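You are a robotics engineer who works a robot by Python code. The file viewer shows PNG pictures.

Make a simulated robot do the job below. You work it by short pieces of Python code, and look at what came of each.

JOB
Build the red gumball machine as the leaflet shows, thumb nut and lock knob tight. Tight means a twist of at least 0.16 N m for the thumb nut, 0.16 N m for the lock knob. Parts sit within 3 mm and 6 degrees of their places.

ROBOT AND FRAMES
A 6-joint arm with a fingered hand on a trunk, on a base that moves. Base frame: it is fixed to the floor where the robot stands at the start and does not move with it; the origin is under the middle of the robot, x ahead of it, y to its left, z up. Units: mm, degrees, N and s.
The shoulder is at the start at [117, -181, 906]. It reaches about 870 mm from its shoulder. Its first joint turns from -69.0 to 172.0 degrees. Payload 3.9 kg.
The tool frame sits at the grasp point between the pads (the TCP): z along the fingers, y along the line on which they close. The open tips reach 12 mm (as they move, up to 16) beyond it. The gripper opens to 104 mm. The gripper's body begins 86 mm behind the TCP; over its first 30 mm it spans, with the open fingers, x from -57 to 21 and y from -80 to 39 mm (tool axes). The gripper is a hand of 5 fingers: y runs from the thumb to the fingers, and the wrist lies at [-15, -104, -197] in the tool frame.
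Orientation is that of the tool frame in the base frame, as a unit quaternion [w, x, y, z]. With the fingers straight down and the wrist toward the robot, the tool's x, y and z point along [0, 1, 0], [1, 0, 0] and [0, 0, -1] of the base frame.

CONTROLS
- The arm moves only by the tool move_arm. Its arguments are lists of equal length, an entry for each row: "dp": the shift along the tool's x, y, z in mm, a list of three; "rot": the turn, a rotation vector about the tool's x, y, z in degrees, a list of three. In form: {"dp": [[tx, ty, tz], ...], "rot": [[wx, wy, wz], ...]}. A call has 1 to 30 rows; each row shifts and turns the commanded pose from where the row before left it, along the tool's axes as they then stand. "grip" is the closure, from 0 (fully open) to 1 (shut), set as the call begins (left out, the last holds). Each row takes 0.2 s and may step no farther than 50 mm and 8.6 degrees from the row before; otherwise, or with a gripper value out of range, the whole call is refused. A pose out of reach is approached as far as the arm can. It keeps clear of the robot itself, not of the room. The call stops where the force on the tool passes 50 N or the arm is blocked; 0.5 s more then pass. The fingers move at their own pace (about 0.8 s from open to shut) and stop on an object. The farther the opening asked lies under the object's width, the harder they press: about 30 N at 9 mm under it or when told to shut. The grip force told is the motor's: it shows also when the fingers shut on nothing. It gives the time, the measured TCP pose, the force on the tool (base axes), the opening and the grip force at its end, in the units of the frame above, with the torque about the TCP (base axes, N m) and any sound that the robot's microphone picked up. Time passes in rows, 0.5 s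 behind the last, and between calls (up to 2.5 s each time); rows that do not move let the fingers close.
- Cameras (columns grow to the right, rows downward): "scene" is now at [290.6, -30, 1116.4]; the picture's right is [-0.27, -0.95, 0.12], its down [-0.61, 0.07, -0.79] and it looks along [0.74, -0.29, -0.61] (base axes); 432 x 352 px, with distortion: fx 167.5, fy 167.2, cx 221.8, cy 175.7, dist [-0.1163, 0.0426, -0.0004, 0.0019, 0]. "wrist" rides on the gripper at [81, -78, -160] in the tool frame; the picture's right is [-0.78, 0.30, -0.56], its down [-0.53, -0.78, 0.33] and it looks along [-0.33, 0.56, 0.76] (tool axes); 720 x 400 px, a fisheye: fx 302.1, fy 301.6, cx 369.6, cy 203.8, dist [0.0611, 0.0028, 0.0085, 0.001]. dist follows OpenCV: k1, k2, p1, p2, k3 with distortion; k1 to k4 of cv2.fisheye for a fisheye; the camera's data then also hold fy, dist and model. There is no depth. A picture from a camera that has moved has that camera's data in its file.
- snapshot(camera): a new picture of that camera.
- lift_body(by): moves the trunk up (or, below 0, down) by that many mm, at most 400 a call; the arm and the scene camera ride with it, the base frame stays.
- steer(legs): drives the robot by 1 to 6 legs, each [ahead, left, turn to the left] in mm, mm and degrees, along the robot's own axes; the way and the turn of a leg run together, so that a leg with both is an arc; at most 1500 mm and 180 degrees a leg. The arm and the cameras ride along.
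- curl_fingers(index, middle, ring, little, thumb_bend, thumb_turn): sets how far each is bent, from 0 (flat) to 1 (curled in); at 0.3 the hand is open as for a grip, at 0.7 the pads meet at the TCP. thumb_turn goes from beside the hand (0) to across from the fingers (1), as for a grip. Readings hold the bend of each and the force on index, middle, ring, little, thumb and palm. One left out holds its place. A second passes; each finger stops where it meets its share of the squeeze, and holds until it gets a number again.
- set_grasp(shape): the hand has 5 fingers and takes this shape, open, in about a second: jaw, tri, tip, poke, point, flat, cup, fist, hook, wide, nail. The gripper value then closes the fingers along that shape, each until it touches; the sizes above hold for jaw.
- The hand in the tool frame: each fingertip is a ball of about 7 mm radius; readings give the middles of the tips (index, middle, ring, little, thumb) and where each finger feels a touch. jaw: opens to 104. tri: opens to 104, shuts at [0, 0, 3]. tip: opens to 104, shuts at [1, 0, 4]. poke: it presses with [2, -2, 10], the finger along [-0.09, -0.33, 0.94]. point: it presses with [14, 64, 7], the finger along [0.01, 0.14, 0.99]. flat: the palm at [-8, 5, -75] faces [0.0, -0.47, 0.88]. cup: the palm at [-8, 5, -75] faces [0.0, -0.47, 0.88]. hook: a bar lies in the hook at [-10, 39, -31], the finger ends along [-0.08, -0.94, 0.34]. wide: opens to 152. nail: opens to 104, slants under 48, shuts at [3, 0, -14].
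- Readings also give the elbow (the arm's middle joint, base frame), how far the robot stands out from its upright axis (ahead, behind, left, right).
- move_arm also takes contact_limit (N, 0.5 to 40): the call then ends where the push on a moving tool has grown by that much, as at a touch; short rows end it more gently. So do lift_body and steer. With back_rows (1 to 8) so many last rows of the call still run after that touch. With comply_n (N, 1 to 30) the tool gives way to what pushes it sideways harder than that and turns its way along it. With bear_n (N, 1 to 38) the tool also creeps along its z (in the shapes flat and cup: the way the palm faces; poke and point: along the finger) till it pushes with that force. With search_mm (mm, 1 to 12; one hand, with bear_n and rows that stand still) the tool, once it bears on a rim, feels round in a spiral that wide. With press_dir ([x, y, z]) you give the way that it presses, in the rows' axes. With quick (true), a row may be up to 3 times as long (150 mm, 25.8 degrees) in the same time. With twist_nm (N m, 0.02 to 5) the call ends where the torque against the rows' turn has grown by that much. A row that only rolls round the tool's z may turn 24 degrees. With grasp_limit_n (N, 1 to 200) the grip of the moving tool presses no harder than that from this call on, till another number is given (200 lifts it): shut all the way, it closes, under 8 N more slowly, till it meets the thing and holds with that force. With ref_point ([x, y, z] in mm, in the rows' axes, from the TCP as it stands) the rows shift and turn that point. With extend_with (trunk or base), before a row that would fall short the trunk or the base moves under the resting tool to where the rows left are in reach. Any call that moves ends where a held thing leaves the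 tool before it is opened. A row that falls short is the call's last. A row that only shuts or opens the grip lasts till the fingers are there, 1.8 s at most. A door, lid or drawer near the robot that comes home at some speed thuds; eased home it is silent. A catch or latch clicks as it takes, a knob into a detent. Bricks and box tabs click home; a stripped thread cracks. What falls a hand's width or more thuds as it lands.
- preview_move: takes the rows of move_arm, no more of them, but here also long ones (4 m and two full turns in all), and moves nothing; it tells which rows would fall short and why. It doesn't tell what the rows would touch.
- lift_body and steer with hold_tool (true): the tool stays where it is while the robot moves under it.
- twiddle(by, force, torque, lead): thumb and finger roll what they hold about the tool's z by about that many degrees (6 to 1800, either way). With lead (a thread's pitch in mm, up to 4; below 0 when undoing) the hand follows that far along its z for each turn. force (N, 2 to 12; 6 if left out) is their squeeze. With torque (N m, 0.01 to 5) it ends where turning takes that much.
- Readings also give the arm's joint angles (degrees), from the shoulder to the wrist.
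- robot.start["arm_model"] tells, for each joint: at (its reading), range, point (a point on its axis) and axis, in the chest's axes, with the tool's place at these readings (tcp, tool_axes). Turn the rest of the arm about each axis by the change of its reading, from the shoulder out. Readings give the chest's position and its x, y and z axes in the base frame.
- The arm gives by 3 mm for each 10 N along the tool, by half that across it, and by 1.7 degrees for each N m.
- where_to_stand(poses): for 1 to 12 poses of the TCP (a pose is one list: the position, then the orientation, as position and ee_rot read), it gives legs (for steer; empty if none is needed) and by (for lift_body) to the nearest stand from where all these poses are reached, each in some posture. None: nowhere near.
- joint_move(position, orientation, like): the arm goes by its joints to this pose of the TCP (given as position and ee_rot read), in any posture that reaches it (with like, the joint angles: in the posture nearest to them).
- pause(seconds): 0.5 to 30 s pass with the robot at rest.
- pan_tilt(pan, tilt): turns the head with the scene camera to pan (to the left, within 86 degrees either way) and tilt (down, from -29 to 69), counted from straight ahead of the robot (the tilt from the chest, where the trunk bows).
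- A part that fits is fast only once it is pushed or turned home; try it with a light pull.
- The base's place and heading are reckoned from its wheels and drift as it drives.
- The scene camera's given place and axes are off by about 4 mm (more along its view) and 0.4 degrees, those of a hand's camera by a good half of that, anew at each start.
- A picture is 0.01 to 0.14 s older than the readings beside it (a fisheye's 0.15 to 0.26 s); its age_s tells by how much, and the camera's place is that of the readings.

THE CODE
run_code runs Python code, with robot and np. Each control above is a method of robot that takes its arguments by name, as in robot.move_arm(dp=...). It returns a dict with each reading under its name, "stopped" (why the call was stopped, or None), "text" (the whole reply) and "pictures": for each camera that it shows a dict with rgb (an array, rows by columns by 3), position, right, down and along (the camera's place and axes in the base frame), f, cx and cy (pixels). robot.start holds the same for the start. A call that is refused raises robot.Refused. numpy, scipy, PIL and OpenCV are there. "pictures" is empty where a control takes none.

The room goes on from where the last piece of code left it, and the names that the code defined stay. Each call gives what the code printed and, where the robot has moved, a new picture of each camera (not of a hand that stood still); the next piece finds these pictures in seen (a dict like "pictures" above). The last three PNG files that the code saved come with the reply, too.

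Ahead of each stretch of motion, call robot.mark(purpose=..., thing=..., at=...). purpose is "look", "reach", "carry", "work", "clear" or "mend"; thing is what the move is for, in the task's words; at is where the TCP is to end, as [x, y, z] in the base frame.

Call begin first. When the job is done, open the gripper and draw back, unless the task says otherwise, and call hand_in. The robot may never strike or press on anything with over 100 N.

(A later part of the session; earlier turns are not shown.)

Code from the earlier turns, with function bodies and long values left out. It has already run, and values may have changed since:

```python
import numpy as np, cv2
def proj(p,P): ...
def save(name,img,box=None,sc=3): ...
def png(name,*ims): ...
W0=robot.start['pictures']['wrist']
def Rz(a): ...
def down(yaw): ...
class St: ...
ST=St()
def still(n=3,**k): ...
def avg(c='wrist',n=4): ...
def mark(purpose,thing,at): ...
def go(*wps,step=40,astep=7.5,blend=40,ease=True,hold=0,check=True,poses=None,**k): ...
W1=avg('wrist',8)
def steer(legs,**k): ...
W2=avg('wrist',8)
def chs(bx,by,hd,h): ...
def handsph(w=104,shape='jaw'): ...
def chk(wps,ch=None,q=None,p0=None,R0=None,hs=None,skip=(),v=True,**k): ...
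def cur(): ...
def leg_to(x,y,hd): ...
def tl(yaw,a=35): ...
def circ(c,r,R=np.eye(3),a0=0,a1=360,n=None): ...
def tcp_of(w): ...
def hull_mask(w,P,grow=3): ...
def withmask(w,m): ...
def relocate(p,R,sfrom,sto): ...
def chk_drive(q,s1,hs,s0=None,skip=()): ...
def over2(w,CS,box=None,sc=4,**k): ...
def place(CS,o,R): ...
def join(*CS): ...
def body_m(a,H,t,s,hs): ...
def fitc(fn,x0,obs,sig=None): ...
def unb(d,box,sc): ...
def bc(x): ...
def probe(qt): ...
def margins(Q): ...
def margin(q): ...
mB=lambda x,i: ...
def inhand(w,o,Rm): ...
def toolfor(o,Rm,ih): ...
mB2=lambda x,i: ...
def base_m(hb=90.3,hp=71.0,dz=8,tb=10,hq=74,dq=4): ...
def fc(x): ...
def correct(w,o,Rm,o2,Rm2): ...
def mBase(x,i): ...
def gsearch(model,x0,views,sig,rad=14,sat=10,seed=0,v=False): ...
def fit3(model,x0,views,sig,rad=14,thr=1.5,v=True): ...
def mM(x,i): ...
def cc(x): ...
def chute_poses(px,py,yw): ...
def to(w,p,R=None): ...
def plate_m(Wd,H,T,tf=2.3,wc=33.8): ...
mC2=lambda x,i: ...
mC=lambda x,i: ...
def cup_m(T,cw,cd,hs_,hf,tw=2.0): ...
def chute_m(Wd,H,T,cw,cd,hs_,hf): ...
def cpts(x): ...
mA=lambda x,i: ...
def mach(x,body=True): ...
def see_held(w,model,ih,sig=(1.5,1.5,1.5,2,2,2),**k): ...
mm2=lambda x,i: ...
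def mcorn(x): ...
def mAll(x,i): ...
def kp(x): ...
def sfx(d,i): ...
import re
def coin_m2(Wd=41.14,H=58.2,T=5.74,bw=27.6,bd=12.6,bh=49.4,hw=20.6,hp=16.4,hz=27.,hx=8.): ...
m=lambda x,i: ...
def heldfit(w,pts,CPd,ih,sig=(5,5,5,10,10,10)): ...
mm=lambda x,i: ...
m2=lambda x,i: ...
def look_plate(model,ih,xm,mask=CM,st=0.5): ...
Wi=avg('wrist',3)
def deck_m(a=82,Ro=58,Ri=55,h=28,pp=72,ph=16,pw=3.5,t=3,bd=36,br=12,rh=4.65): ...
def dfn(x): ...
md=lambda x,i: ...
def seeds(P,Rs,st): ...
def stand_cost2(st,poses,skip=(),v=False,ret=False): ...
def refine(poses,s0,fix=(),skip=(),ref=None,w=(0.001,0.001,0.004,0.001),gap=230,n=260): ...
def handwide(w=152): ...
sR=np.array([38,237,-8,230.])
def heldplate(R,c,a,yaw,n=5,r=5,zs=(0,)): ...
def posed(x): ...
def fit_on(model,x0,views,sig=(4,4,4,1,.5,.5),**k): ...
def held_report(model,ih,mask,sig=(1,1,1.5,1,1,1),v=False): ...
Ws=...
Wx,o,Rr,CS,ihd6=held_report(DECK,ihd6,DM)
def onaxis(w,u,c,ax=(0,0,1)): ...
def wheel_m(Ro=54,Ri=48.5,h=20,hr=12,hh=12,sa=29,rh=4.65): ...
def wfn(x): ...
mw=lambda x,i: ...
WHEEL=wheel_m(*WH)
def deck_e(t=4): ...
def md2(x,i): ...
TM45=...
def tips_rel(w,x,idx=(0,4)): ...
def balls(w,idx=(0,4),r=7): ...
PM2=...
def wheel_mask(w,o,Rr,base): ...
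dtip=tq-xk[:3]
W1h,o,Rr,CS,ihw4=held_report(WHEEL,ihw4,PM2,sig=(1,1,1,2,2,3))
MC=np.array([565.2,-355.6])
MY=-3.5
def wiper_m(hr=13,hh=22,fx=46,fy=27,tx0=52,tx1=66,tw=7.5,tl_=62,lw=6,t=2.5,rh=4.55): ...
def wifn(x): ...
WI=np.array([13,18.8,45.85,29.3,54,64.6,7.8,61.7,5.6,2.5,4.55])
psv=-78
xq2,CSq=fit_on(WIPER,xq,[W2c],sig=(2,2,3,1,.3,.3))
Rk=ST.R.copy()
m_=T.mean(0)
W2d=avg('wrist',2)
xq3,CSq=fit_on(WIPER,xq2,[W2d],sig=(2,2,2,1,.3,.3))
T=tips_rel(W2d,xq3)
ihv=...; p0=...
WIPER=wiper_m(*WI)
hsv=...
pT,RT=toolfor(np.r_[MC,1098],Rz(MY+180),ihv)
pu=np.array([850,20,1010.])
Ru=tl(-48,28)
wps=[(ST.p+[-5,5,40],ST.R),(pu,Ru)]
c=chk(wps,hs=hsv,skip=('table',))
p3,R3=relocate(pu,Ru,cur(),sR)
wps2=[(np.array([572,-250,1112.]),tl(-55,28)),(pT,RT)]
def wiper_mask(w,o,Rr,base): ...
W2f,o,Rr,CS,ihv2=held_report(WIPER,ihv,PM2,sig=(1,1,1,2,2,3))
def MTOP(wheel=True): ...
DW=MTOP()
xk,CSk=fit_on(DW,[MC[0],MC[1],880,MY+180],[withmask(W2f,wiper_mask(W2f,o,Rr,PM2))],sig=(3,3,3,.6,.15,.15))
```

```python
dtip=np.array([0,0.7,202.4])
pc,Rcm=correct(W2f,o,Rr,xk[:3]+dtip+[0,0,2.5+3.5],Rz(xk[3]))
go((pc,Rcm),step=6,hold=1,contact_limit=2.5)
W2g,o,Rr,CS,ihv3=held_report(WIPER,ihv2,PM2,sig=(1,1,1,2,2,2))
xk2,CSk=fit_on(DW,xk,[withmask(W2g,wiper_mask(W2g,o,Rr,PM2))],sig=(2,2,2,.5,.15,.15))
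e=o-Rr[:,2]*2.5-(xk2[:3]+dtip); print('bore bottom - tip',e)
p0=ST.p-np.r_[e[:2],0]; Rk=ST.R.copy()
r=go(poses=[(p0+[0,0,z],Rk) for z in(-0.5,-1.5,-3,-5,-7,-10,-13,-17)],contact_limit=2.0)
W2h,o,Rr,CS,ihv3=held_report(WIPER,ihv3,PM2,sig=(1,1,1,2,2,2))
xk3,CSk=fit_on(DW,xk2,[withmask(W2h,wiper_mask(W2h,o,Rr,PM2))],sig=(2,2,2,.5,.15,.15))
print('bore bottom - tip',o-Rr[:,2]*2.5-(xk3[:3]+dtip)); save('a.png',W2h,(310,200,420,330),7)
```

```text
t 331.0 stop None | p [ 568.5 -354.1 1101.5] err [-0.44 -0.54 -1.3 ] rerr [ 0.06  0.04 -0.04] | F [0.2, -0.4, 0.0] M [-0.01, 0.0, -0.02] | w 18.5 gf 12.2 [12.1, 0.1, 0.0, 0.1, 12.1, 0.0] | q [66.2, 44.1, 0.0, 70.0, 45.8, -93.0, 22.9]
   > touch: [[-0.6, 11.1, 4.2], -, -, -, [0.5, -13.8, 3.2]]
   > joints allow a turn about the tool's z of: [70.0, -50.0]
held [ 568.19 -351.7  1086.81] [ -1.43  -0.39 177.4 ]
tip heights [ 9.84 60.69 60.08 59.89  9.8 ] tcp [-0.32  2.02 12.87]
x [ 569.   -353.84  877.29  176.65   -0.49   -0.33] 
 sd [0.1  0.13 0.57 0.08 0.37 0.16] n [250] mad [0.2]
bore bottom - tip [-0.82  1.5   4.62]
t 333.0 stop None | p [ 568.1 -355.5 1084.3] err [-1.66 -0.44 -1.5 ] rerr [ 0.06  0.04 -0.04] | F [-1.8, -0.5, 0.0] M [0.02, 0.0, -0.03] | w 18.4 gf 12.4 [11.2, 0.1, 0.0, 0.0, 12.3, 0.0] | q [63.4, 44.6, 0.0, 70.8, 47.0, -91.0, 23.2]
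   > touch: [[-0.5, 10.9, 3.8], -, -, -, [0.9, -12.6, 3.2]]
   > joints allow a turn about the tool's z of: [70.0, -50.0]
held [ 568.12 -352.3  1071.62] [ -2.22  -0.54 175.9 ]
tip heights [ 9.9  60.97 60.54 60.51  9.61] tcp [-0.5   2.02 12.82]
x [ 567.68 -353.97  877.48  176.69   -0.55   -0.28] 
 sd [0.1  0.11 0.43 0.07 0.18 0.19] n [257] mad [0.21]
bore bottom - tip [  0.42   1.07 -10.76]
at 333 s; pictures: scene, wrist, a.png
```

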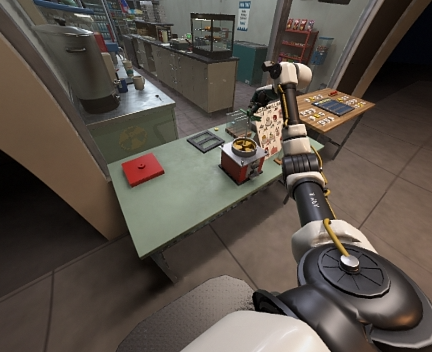

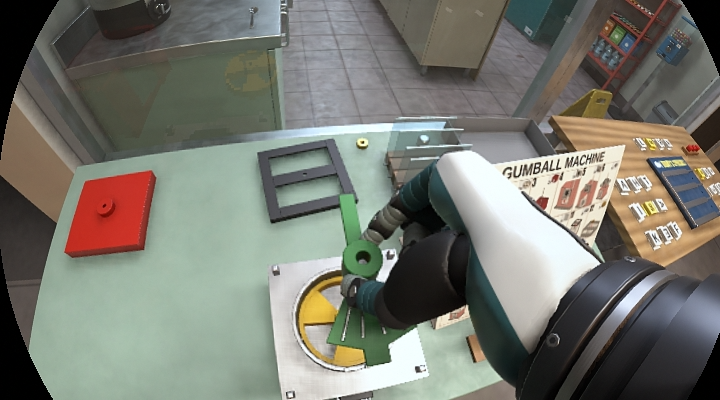

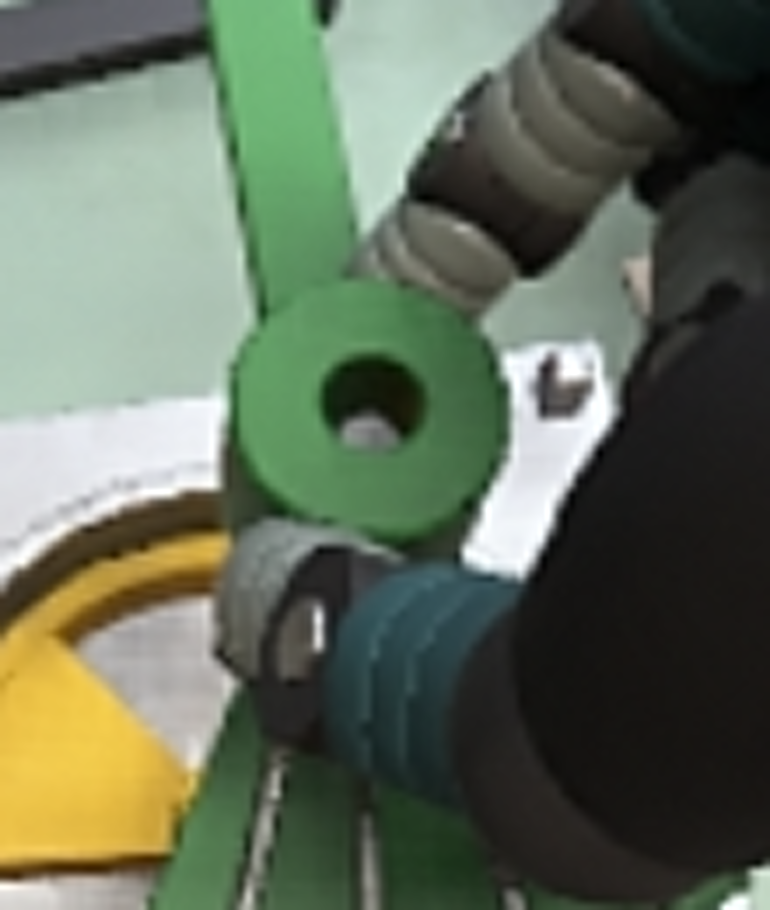

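```python
p0=ST.p.copy(); Rk=ST.R.copy()
mark('carry','wiper',p0+[0,0,-157])
r=go((p0+[-1,0,-8],Rk),(p0+[-1,0,-140],Rk),step=12,blend=0,comply_n=1.0,contact_limit=5)
W2i,o,Rr,CS,ihv4=held_report(WIPER,ihv3,PM2,sig=(1,1,1,2,2,5))
xk3,CSk=fit_on(DW,xk3,[withmask(W2i,wiper_mask(W2i,o,Rr,PM2))],sig=(2,2,3,.5,.4,.4))
print('rel',o-xk3[:3]); png('a.png',over2(W2i,CS,(230,160,480,400),5))
```

```text
t 339.0 stop None | p [ 568.4 -355.1  943.8] err [-0.36 -0.04 -2.  ] rerr [ 0.1   0.2  -0.01] | F [-2.1, -0.8, 0.8] M [0.04, 0.01, 0.0] | w 18.4 gf 12.0 [11.1, 0.0, 0.0, 0.1, 12.5, 0.0] | q [43.9, 45.7, 0.0, 72.6, 52.6, -73.6, 22.4]
   > touch: [[-0.4, 10.8, 3.3], -, -, -, [0.2, -13.0, 3.4]]
   > joints allow a turn about the tool's z of: [80.0, -40.0]
held [ 567.56 -353.71  931.  ] [ -0.09   0.52 176.64]
tip heights [10.36 61.14 60.29 59.94 11.17] tcp [-0.69  0.97 13.75]
x [ 567.57 -354.52  876.36  176.67   -0.45   -0.41] 
 sd [0.09 0.09 0.27 0.06 0.2  0.21] n [162] mad [0.22]
rel [-0.01  0.81 54.63]
box (230, 160, 480, 400) sc 5
at 339 s; pictures: scene, wrist, a.png
```

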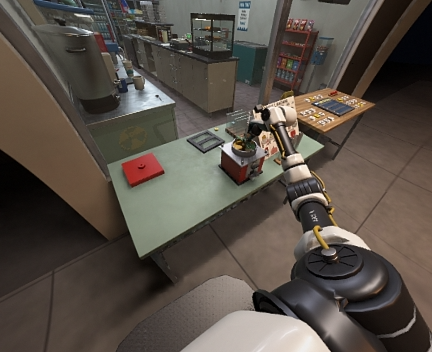

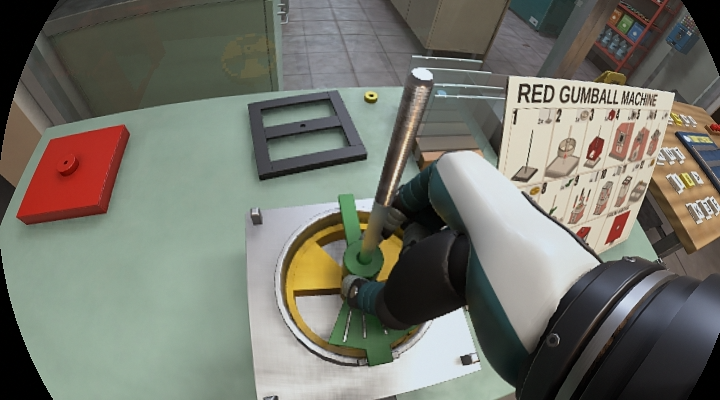

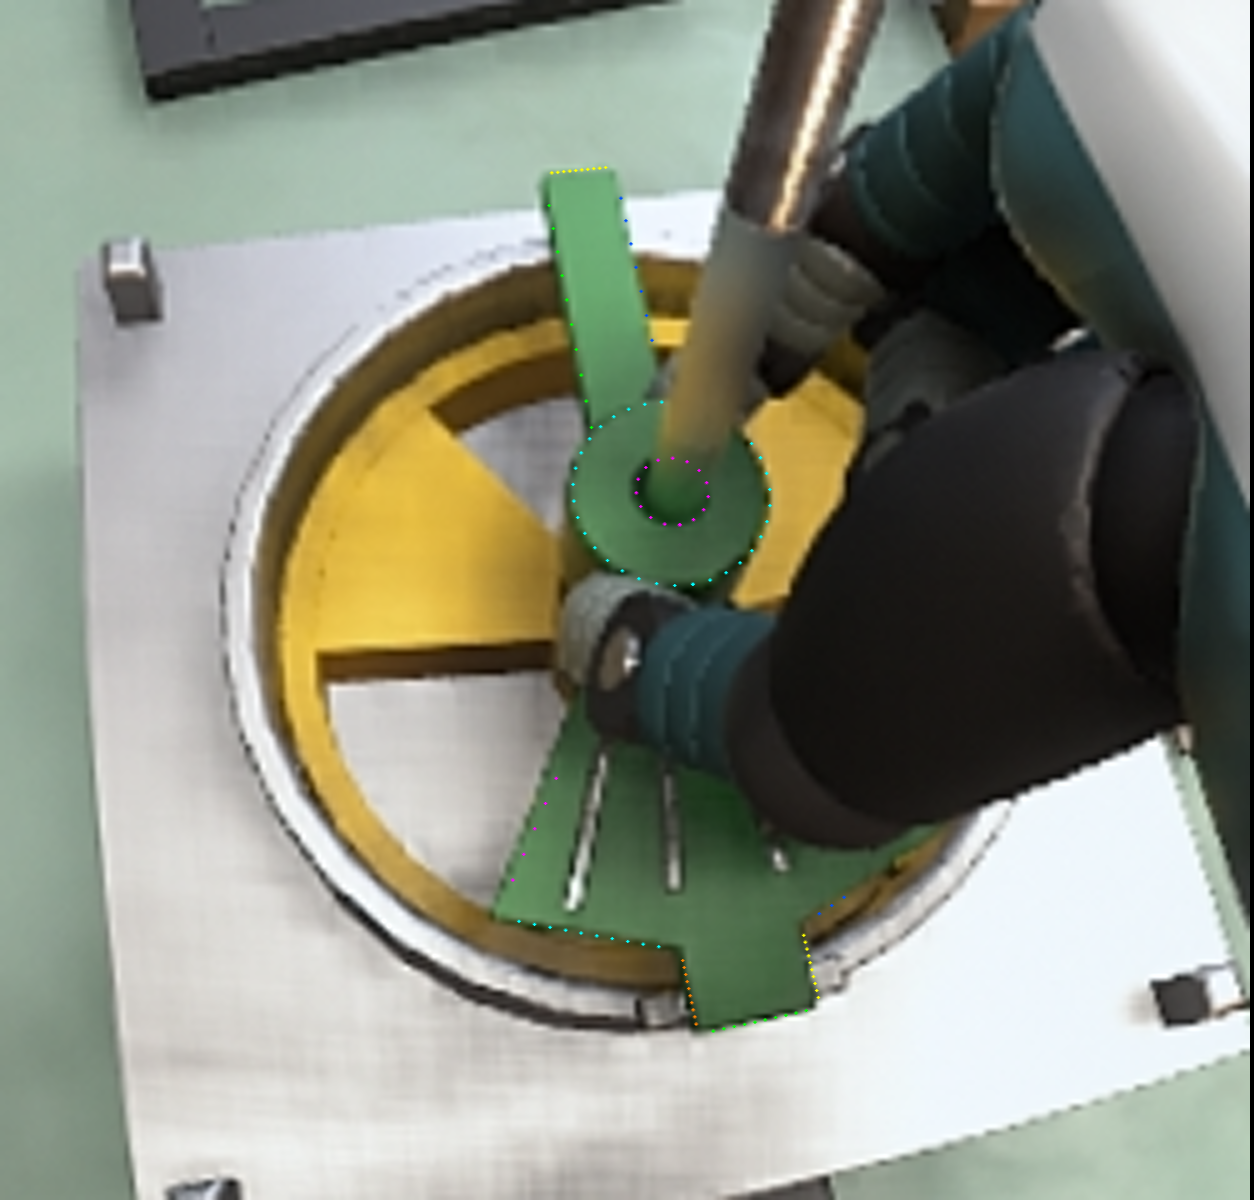

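```python
p0=ST.p.copy(); Rk=ST.R.copy()
r=go((p0+[-0.8,-0.4,-24],Rk),step=3,ease=False,contact_limit=3)
W2j,o,Rr,CS,ihv4=held_report(WIPER,ihv4,PM2,sig=(1,1,1,2,2,3))
xk3,CSk=fit_on(DW,xk3,[withmask(W2j,wiper_mask(W2j,o,Rr,PM2))],sig=(2,2,3,.5,.4,.4))
print('rel',o-xk3[:3]); save('a.png',W2j,(250,170,470,400),5)
```

```text
t 340.5 stop stopped in row 5: the force on the tool changed by as much as was asked; the commanded pose now lies on the row's line, as far along as the tool got | p [ 568.  -355.   937.2] err [ 0.4  0.5 17.4] rerr [0.14 0.2  0.06] | F [-2.6, -0.6, -0.3] M [0.04, 0.04, 0.0] | w 18.8 gf 11.6 [10.6, 0.0, 0.0, 0.0, 13.8, 0.0] | q [43.5, 45.5, 0.0, 72.0, 52.6, -72.9, 21.9]
   > touch: [[1.2, 11.3, 3.3], -, -, -, [0.0, -13.8, 3.8]]
   > joints allow a turn about the tool's z of: [80.0, -40.0]
   > stopped in row 5: the force on the tool changed by as much as was asked; the commanded pose now lies on the row's line, as far along as the tool got
held [ 566.68 -353.82  922.66] [  0.22  -1.48 175.85]
tip heights [11.25 60.91 59.63 58.99 11.22] tcp [-0.78  1.02 14.24]
x [ 567.15 -354.02  878.74  176.6    -0.54   -0.84] 
 sd [0.1  0.1  0.36 0.07 0.25 0.26] n [173] mad [0.21]
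rel [-0.47  0.2  43.92]
at 340 s; pictures: scene, wrist, a.png
```

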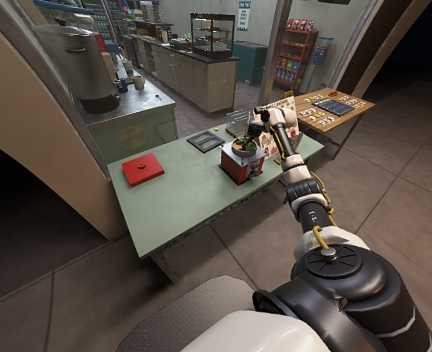

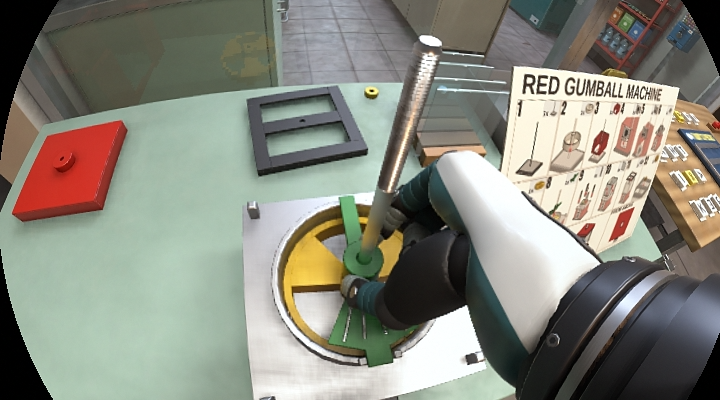

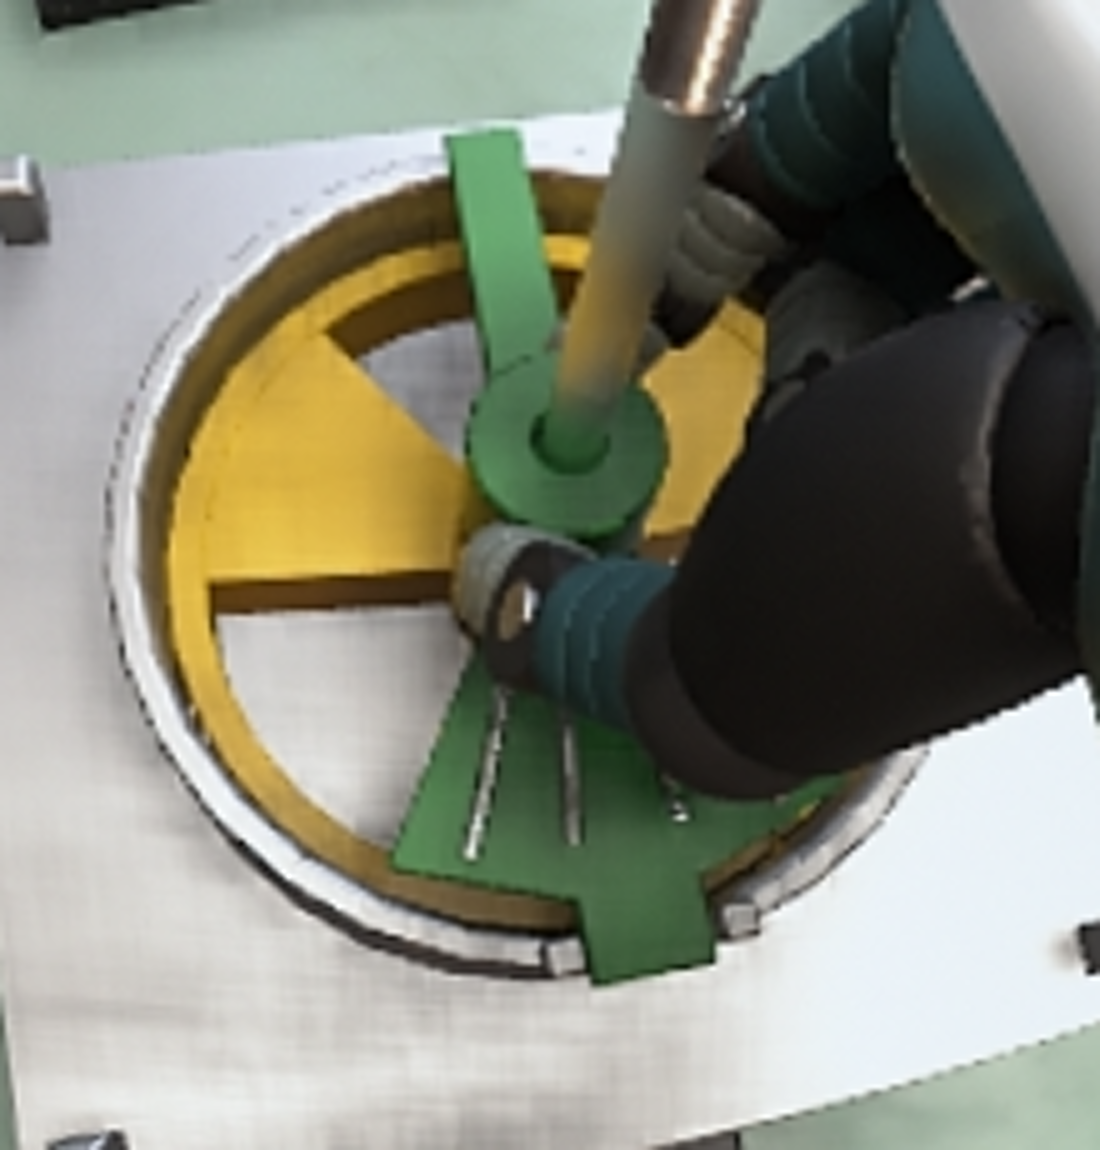

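```python
p0=ST.p.copy(); Rk=ST.R.copy()
r=go((p0+[-1.3,-0.4,-1],Rk),(p0+[-1.5,-0.5,-14],Rk),step=2,blend=0,ease=False,comply_n=1.0,contact_limit=5)
W2j,o,Rr,CS,ihv4=held_report(WIPER,ihv4,PM2,sig=(1,1,1,2,2,3))
xk3,CSk=fit_on(DW,xk3,[withmask(W2j,wiper_mask(W2j,o,Rr,PM2))],sig=(2,2,3,.5,.4,.4))
print('rel',o-xk3[:3]); save('a.png',W2j,(250,170,470,400),5)
```

```text
t 341.7 stop stopped in row 4: the force on the tool changed by as much as was asked; the commanded pose now lies on the row's line, as far along as the tool got | p [ 567.6 -354.2  936.2] err [ 1.1  1.3 13. ] rerr [-0.  0. -0.] | F [-1.3, -1.1, 1.2] M [0.0, 0.04, 0.0] | w 18.6 gf 11.5 [11.6, 0.0, 0.1, 0.1, 14.3, 0.1] | q [43.2, 45.6, 0.0, 72.1, 52.7, -72.8, 22.0]
   > touch: [[0.4, 11.1, 3.9], -, -, -, [0.6, -14.7, 3.6]]
   > joints allow a turn about the tool's z of: [80.0, -40.0]
   > stopped in row 4: the force on the tool changed by as much as was asked; the commanded pose now lies on the row's line, as far along as the tool got
held [ 567.1  -354.1   923.08] [  2.58  -3.44 175.06]
tip heights [10.07 57.54 55.22 53.85  9.64] tcp [-0.37  1.64 12.79]
x [ 568.39 -354.44  879.29  176.6    -0.41   -0.62] 
 sd [0.1  0.1  0.33 0.07 0.24 0.23] n [147] mad [0.17]
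rel [-1.29  0.34 43.79]
at 342 s; pictures: scene, wrist, a.png
```

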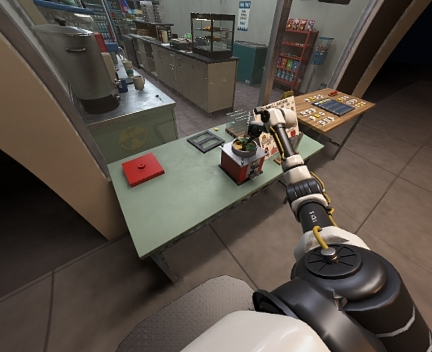

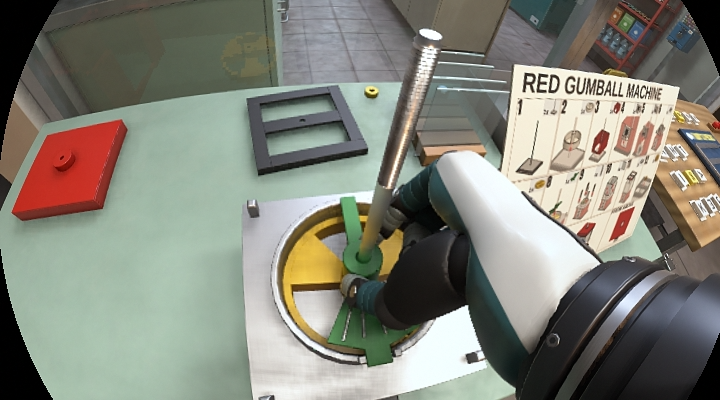

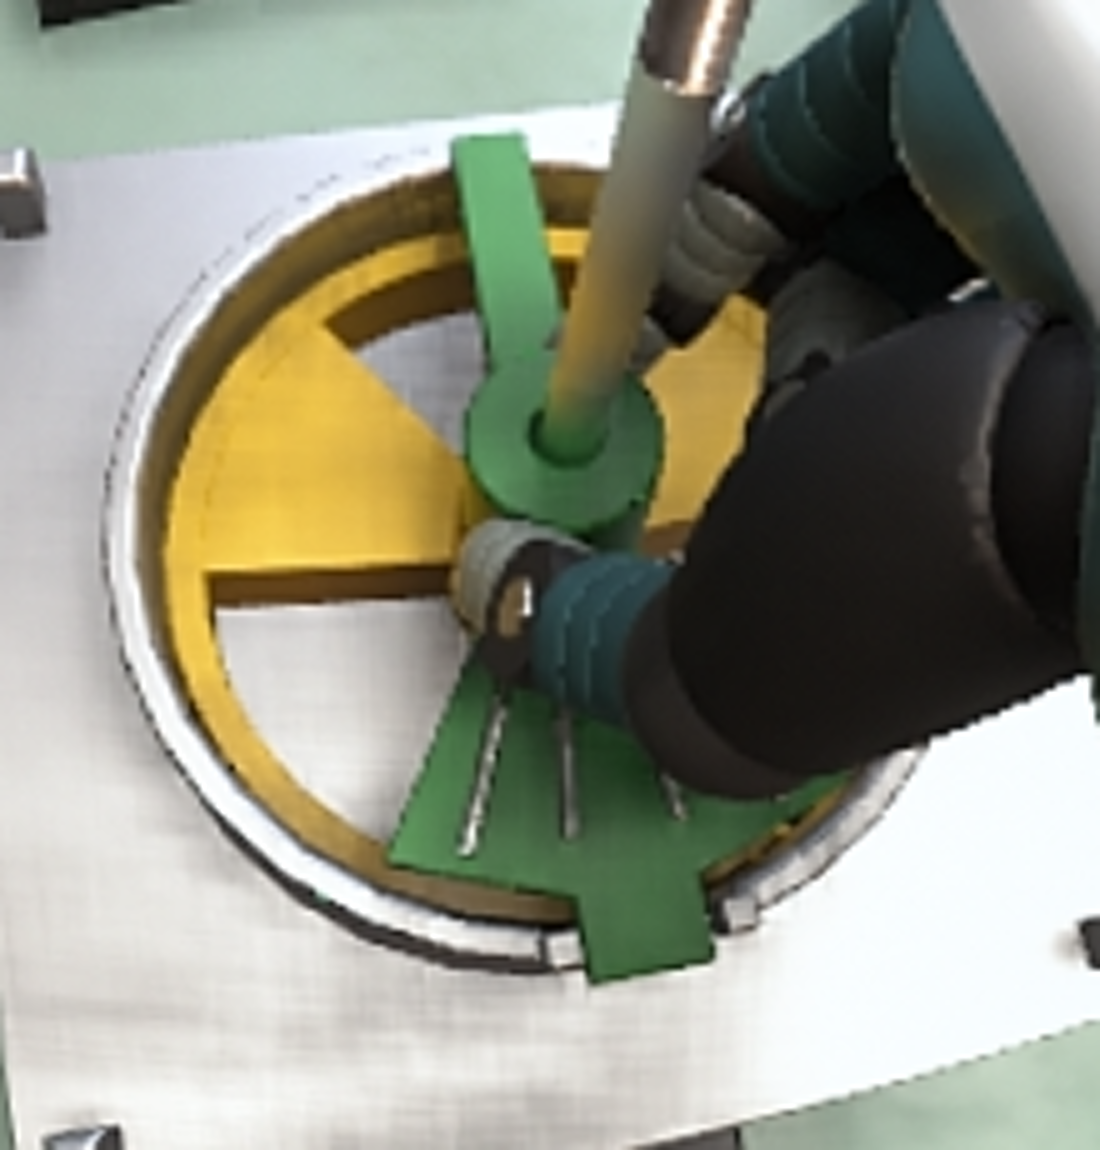

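```python
p0=ST.p.copy(); Rk=ST.R.copy(); cen=p0+(o-tcp_of(W2j)[0]); Rr7=Rz(2.0); p1=cen+Rr7@(p0-cen)+[-0.3,-0.4,0]
r=go(poses=[(p0+[0,0,1.5],Rk),(p1+[0,0,1.5],Rr7@Rk)]+[(p1+[0,0,z],Rr7@Rk) for z in(0,-2,-4,-6,-8,-10,-12)],contact_limit=4)
W2j,o,Rr,CS,ihv4=held_report(WIPER,ihv4,PM2,sig=(1,1,1,2,2,3))
xk3,CSk=fit_on(DW,xk3,[withmask(W2j,wiper_mask(W2j,o,Rr,PM2))],sig=(2,2,3,.5,.4,.4))
print('rel',o-xk3[:3]); save('a.png',W2j,(250,170,470,400),5)
```

```text
t 343.9 stop stopped in row 8: the force on the tool changed by as much as was asked; the commanded pose now lies on the row's line, as far along as the tool got | p [ 568.1 -356.7  931.4] err [ 0.76 -2.14  7.2 ] rerr [-0.25 -0.11 -0.21] | F [-0.5, 0.1, 2.0] M [-0.01, -0.05, 0.01] | w 18.6 gf 11.9 [11.8, 0.0, 0.0, 0.1, 12.4, 0.1] | q [44.2, 45.4, 0.0, 70.0, 54.2, -72.8, 18.5]
   > touch: [[0.2, 11.0, 3.7], -, -, -, [0.8, -12.2, 3.0]]
   > joints allow a turn about the tool's z of: [80.0, -40.0]
   > stopped in row 8: the force on the tool changed by as much as was asked; the commanded pose now lies on the row's line, as far along as the tool got
held [ 567.8  -353.54  919.66] [ -0.69  -1.   176.63]
tip heights [ 9.3  59.59 58.65 58.25  9.28] tcp [-0.37  1.94 12.31]
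x [ 567.59 -354.47  879.2   176.58   -0.41   -0.64] 
 sd [0.09 0.11 0.35 0.07 0.26 0.22] n [172] mad [0.25]
rel [ 0.21  0.92 40.46]
at 344 s; pictures: scene, wrist, a.png
```

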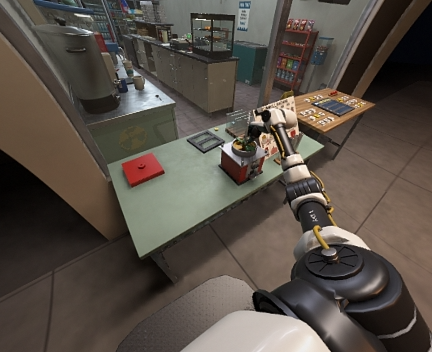

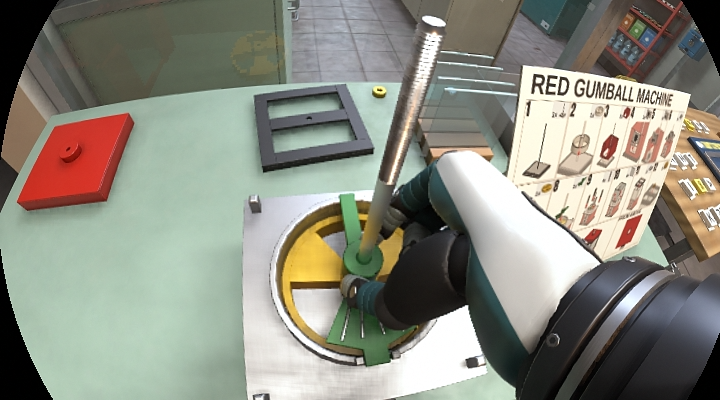

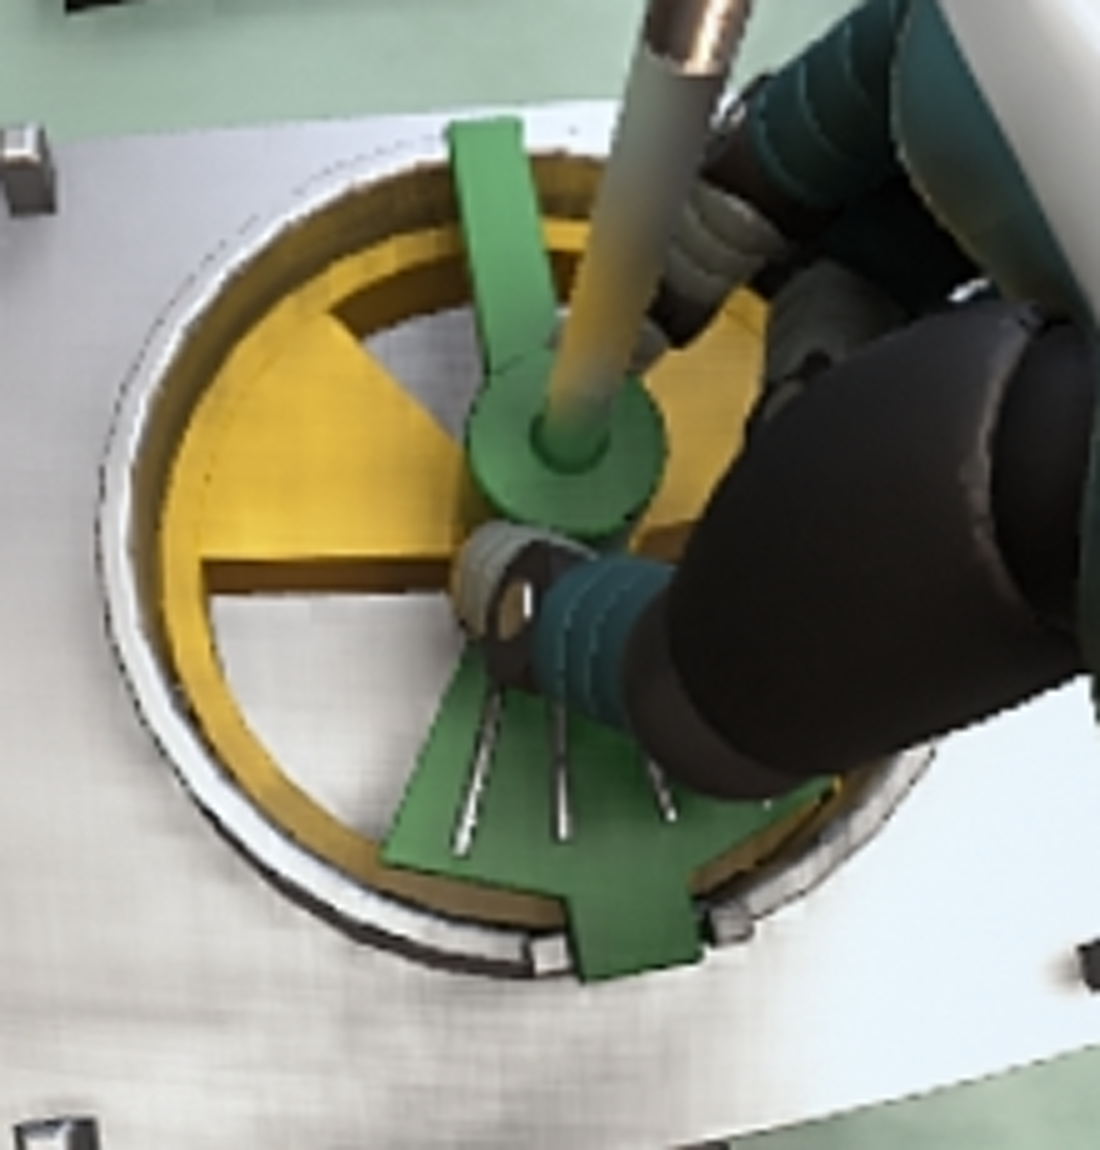

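```python
MC=np.array([567.8,-354.3]); MY=-3.4
PP=np.array([[476,-592],[472,-643],[470,-695],[469,-746.]])
L=[]
for k,v in list(globals().items()):
    if isinstance(v,dict) and 'rgb' in v and v.get('model')=='fisheye' and re.match(r'W\w+$',k):
        u=proj(v,np.c_[PP,np.full(4,890)])
        if ((u>0)&(u<[720,400])).all(1).sum()>=2: L.append((round(np.linalg.norm(v['position']-[472,-668,890])),k))
print(sorted(L)[:10])
save('a.png',W1,sc=2); save('b.png',W2,sc=2); save('c.png',W0,sc=2)
```

```text
[(166, 'W1'), (199, 'W2'), (369, 'W17'), (371, 'W16'), (415, 'W2j'), (422, 'W37'), (425, 'W2i'), (428, 'Wi'), (429, 'W1h'), (440, 'W1g')]
at 344 s; pictures: a.png, b.png, c.png
```

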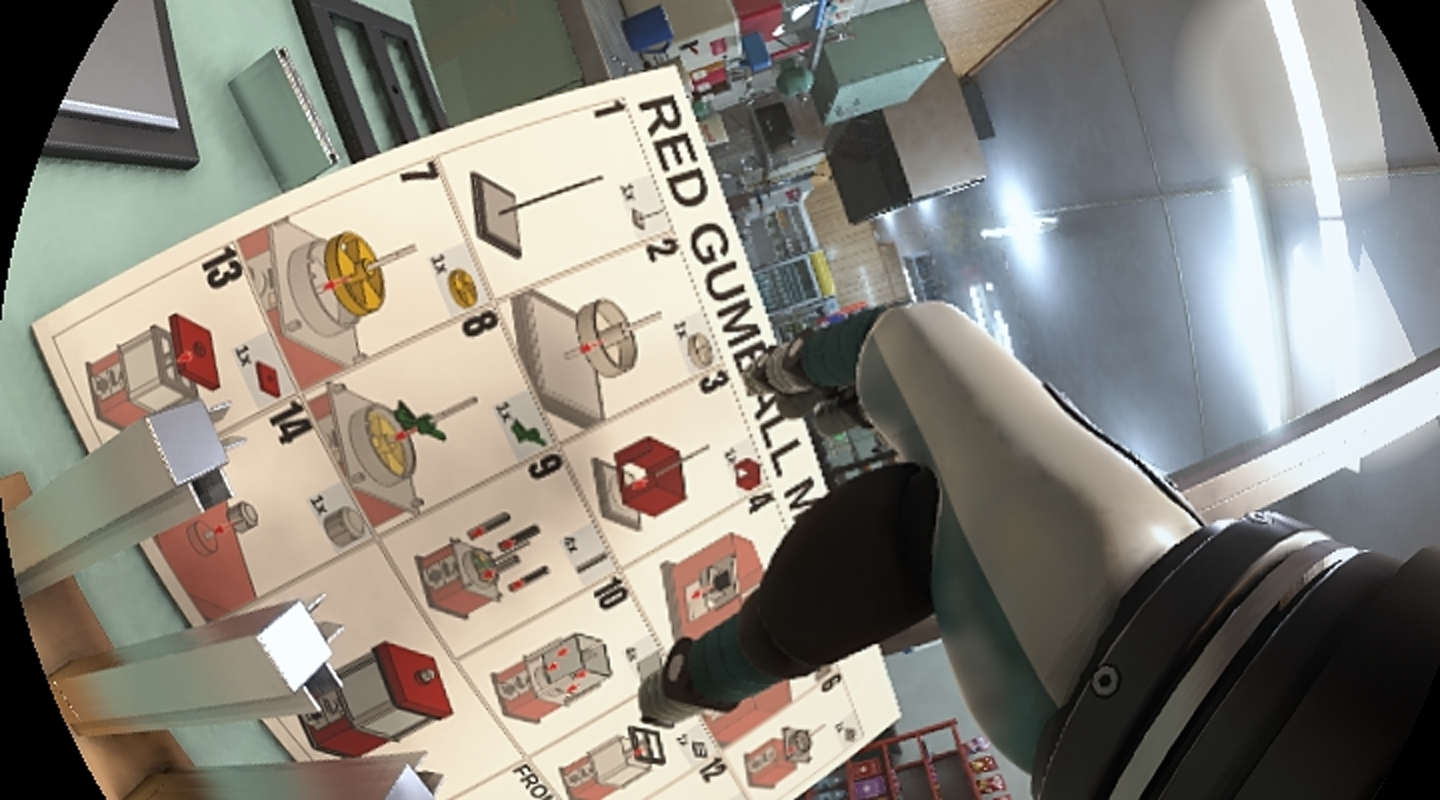

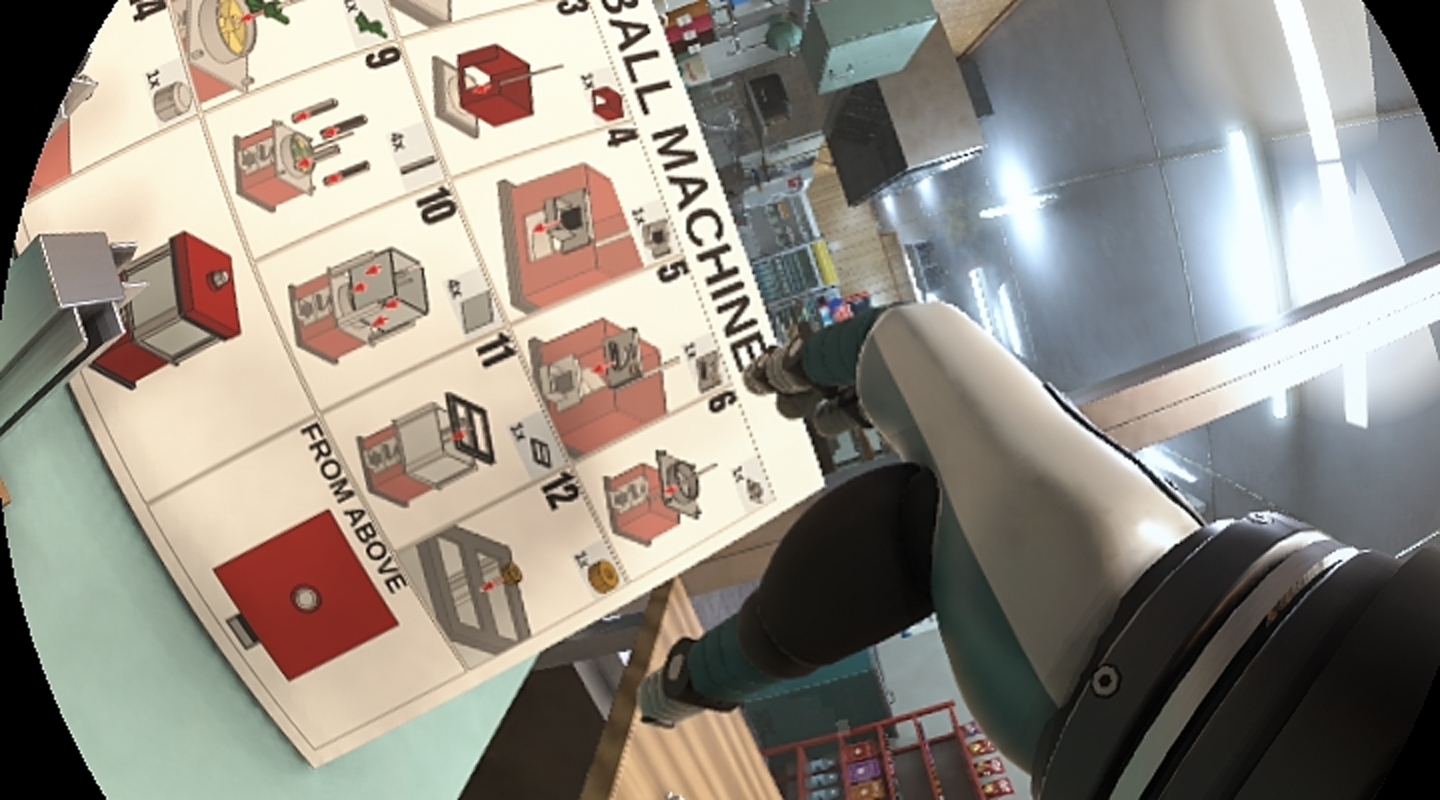

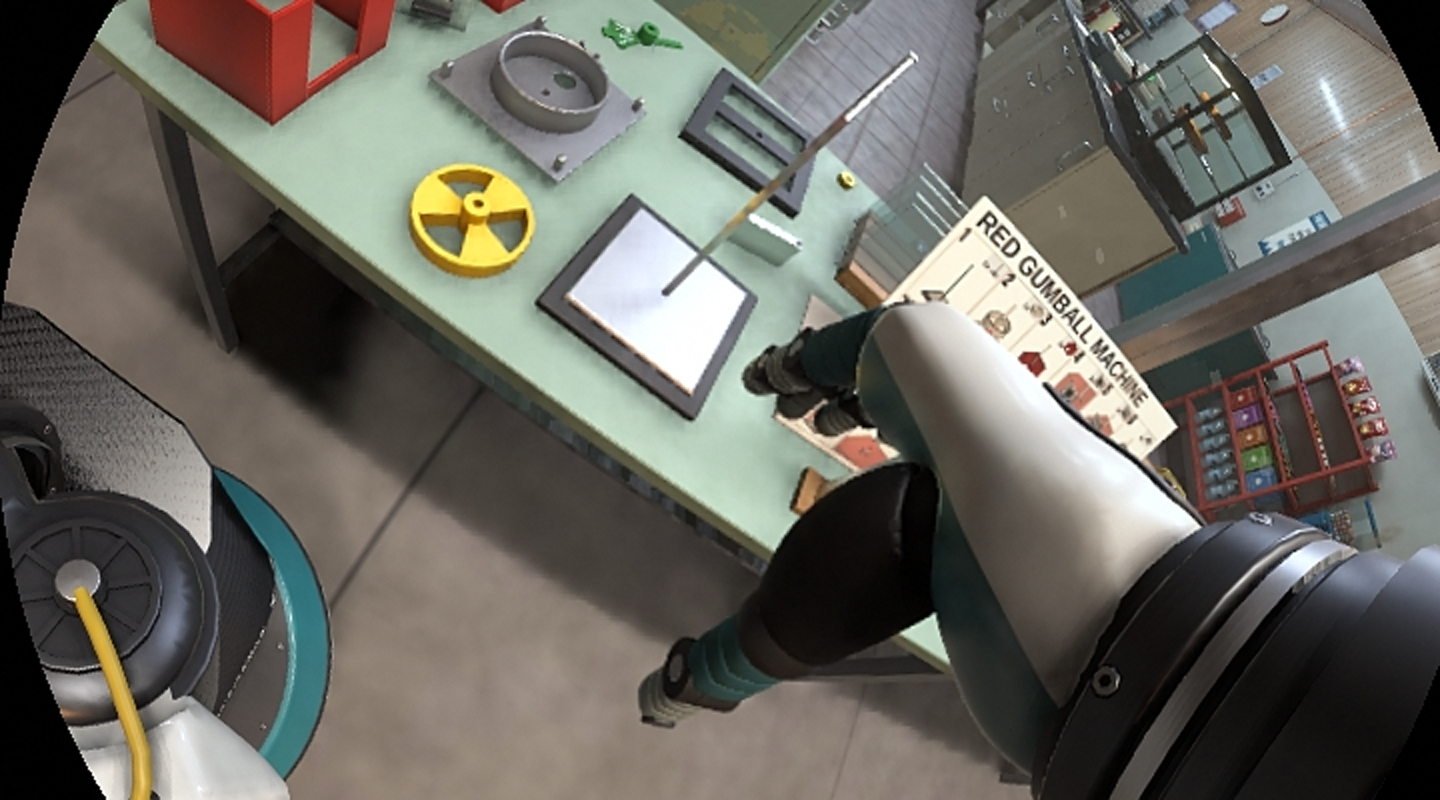

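```python
def crop(w,b,sc,g=1.0):
    im=cv2.resize(w['rgb'][b[1]:b[3],b[0]:b[2]],None,fx=sc,fy=sc,interpolation=cv2.INTER_CUBIC)
    return im if g==1 else (255*(im/255.)**(1/g)).astype(np.uint8)
png('a.png',crop(W1,(0,185,200,400),6))
png('b.png',crop(W2,(0,100,90,230),8),crop(Wi,(435,315,510,400),8))
png('c.png',crop(Wx,(360,40,410,175),8),crop(Ws,(375,75,425,175),10),crop(W1h,(545,140,640,240),8))
```

```text
at 344 s; pictures: a.png, b.png, c.png
```

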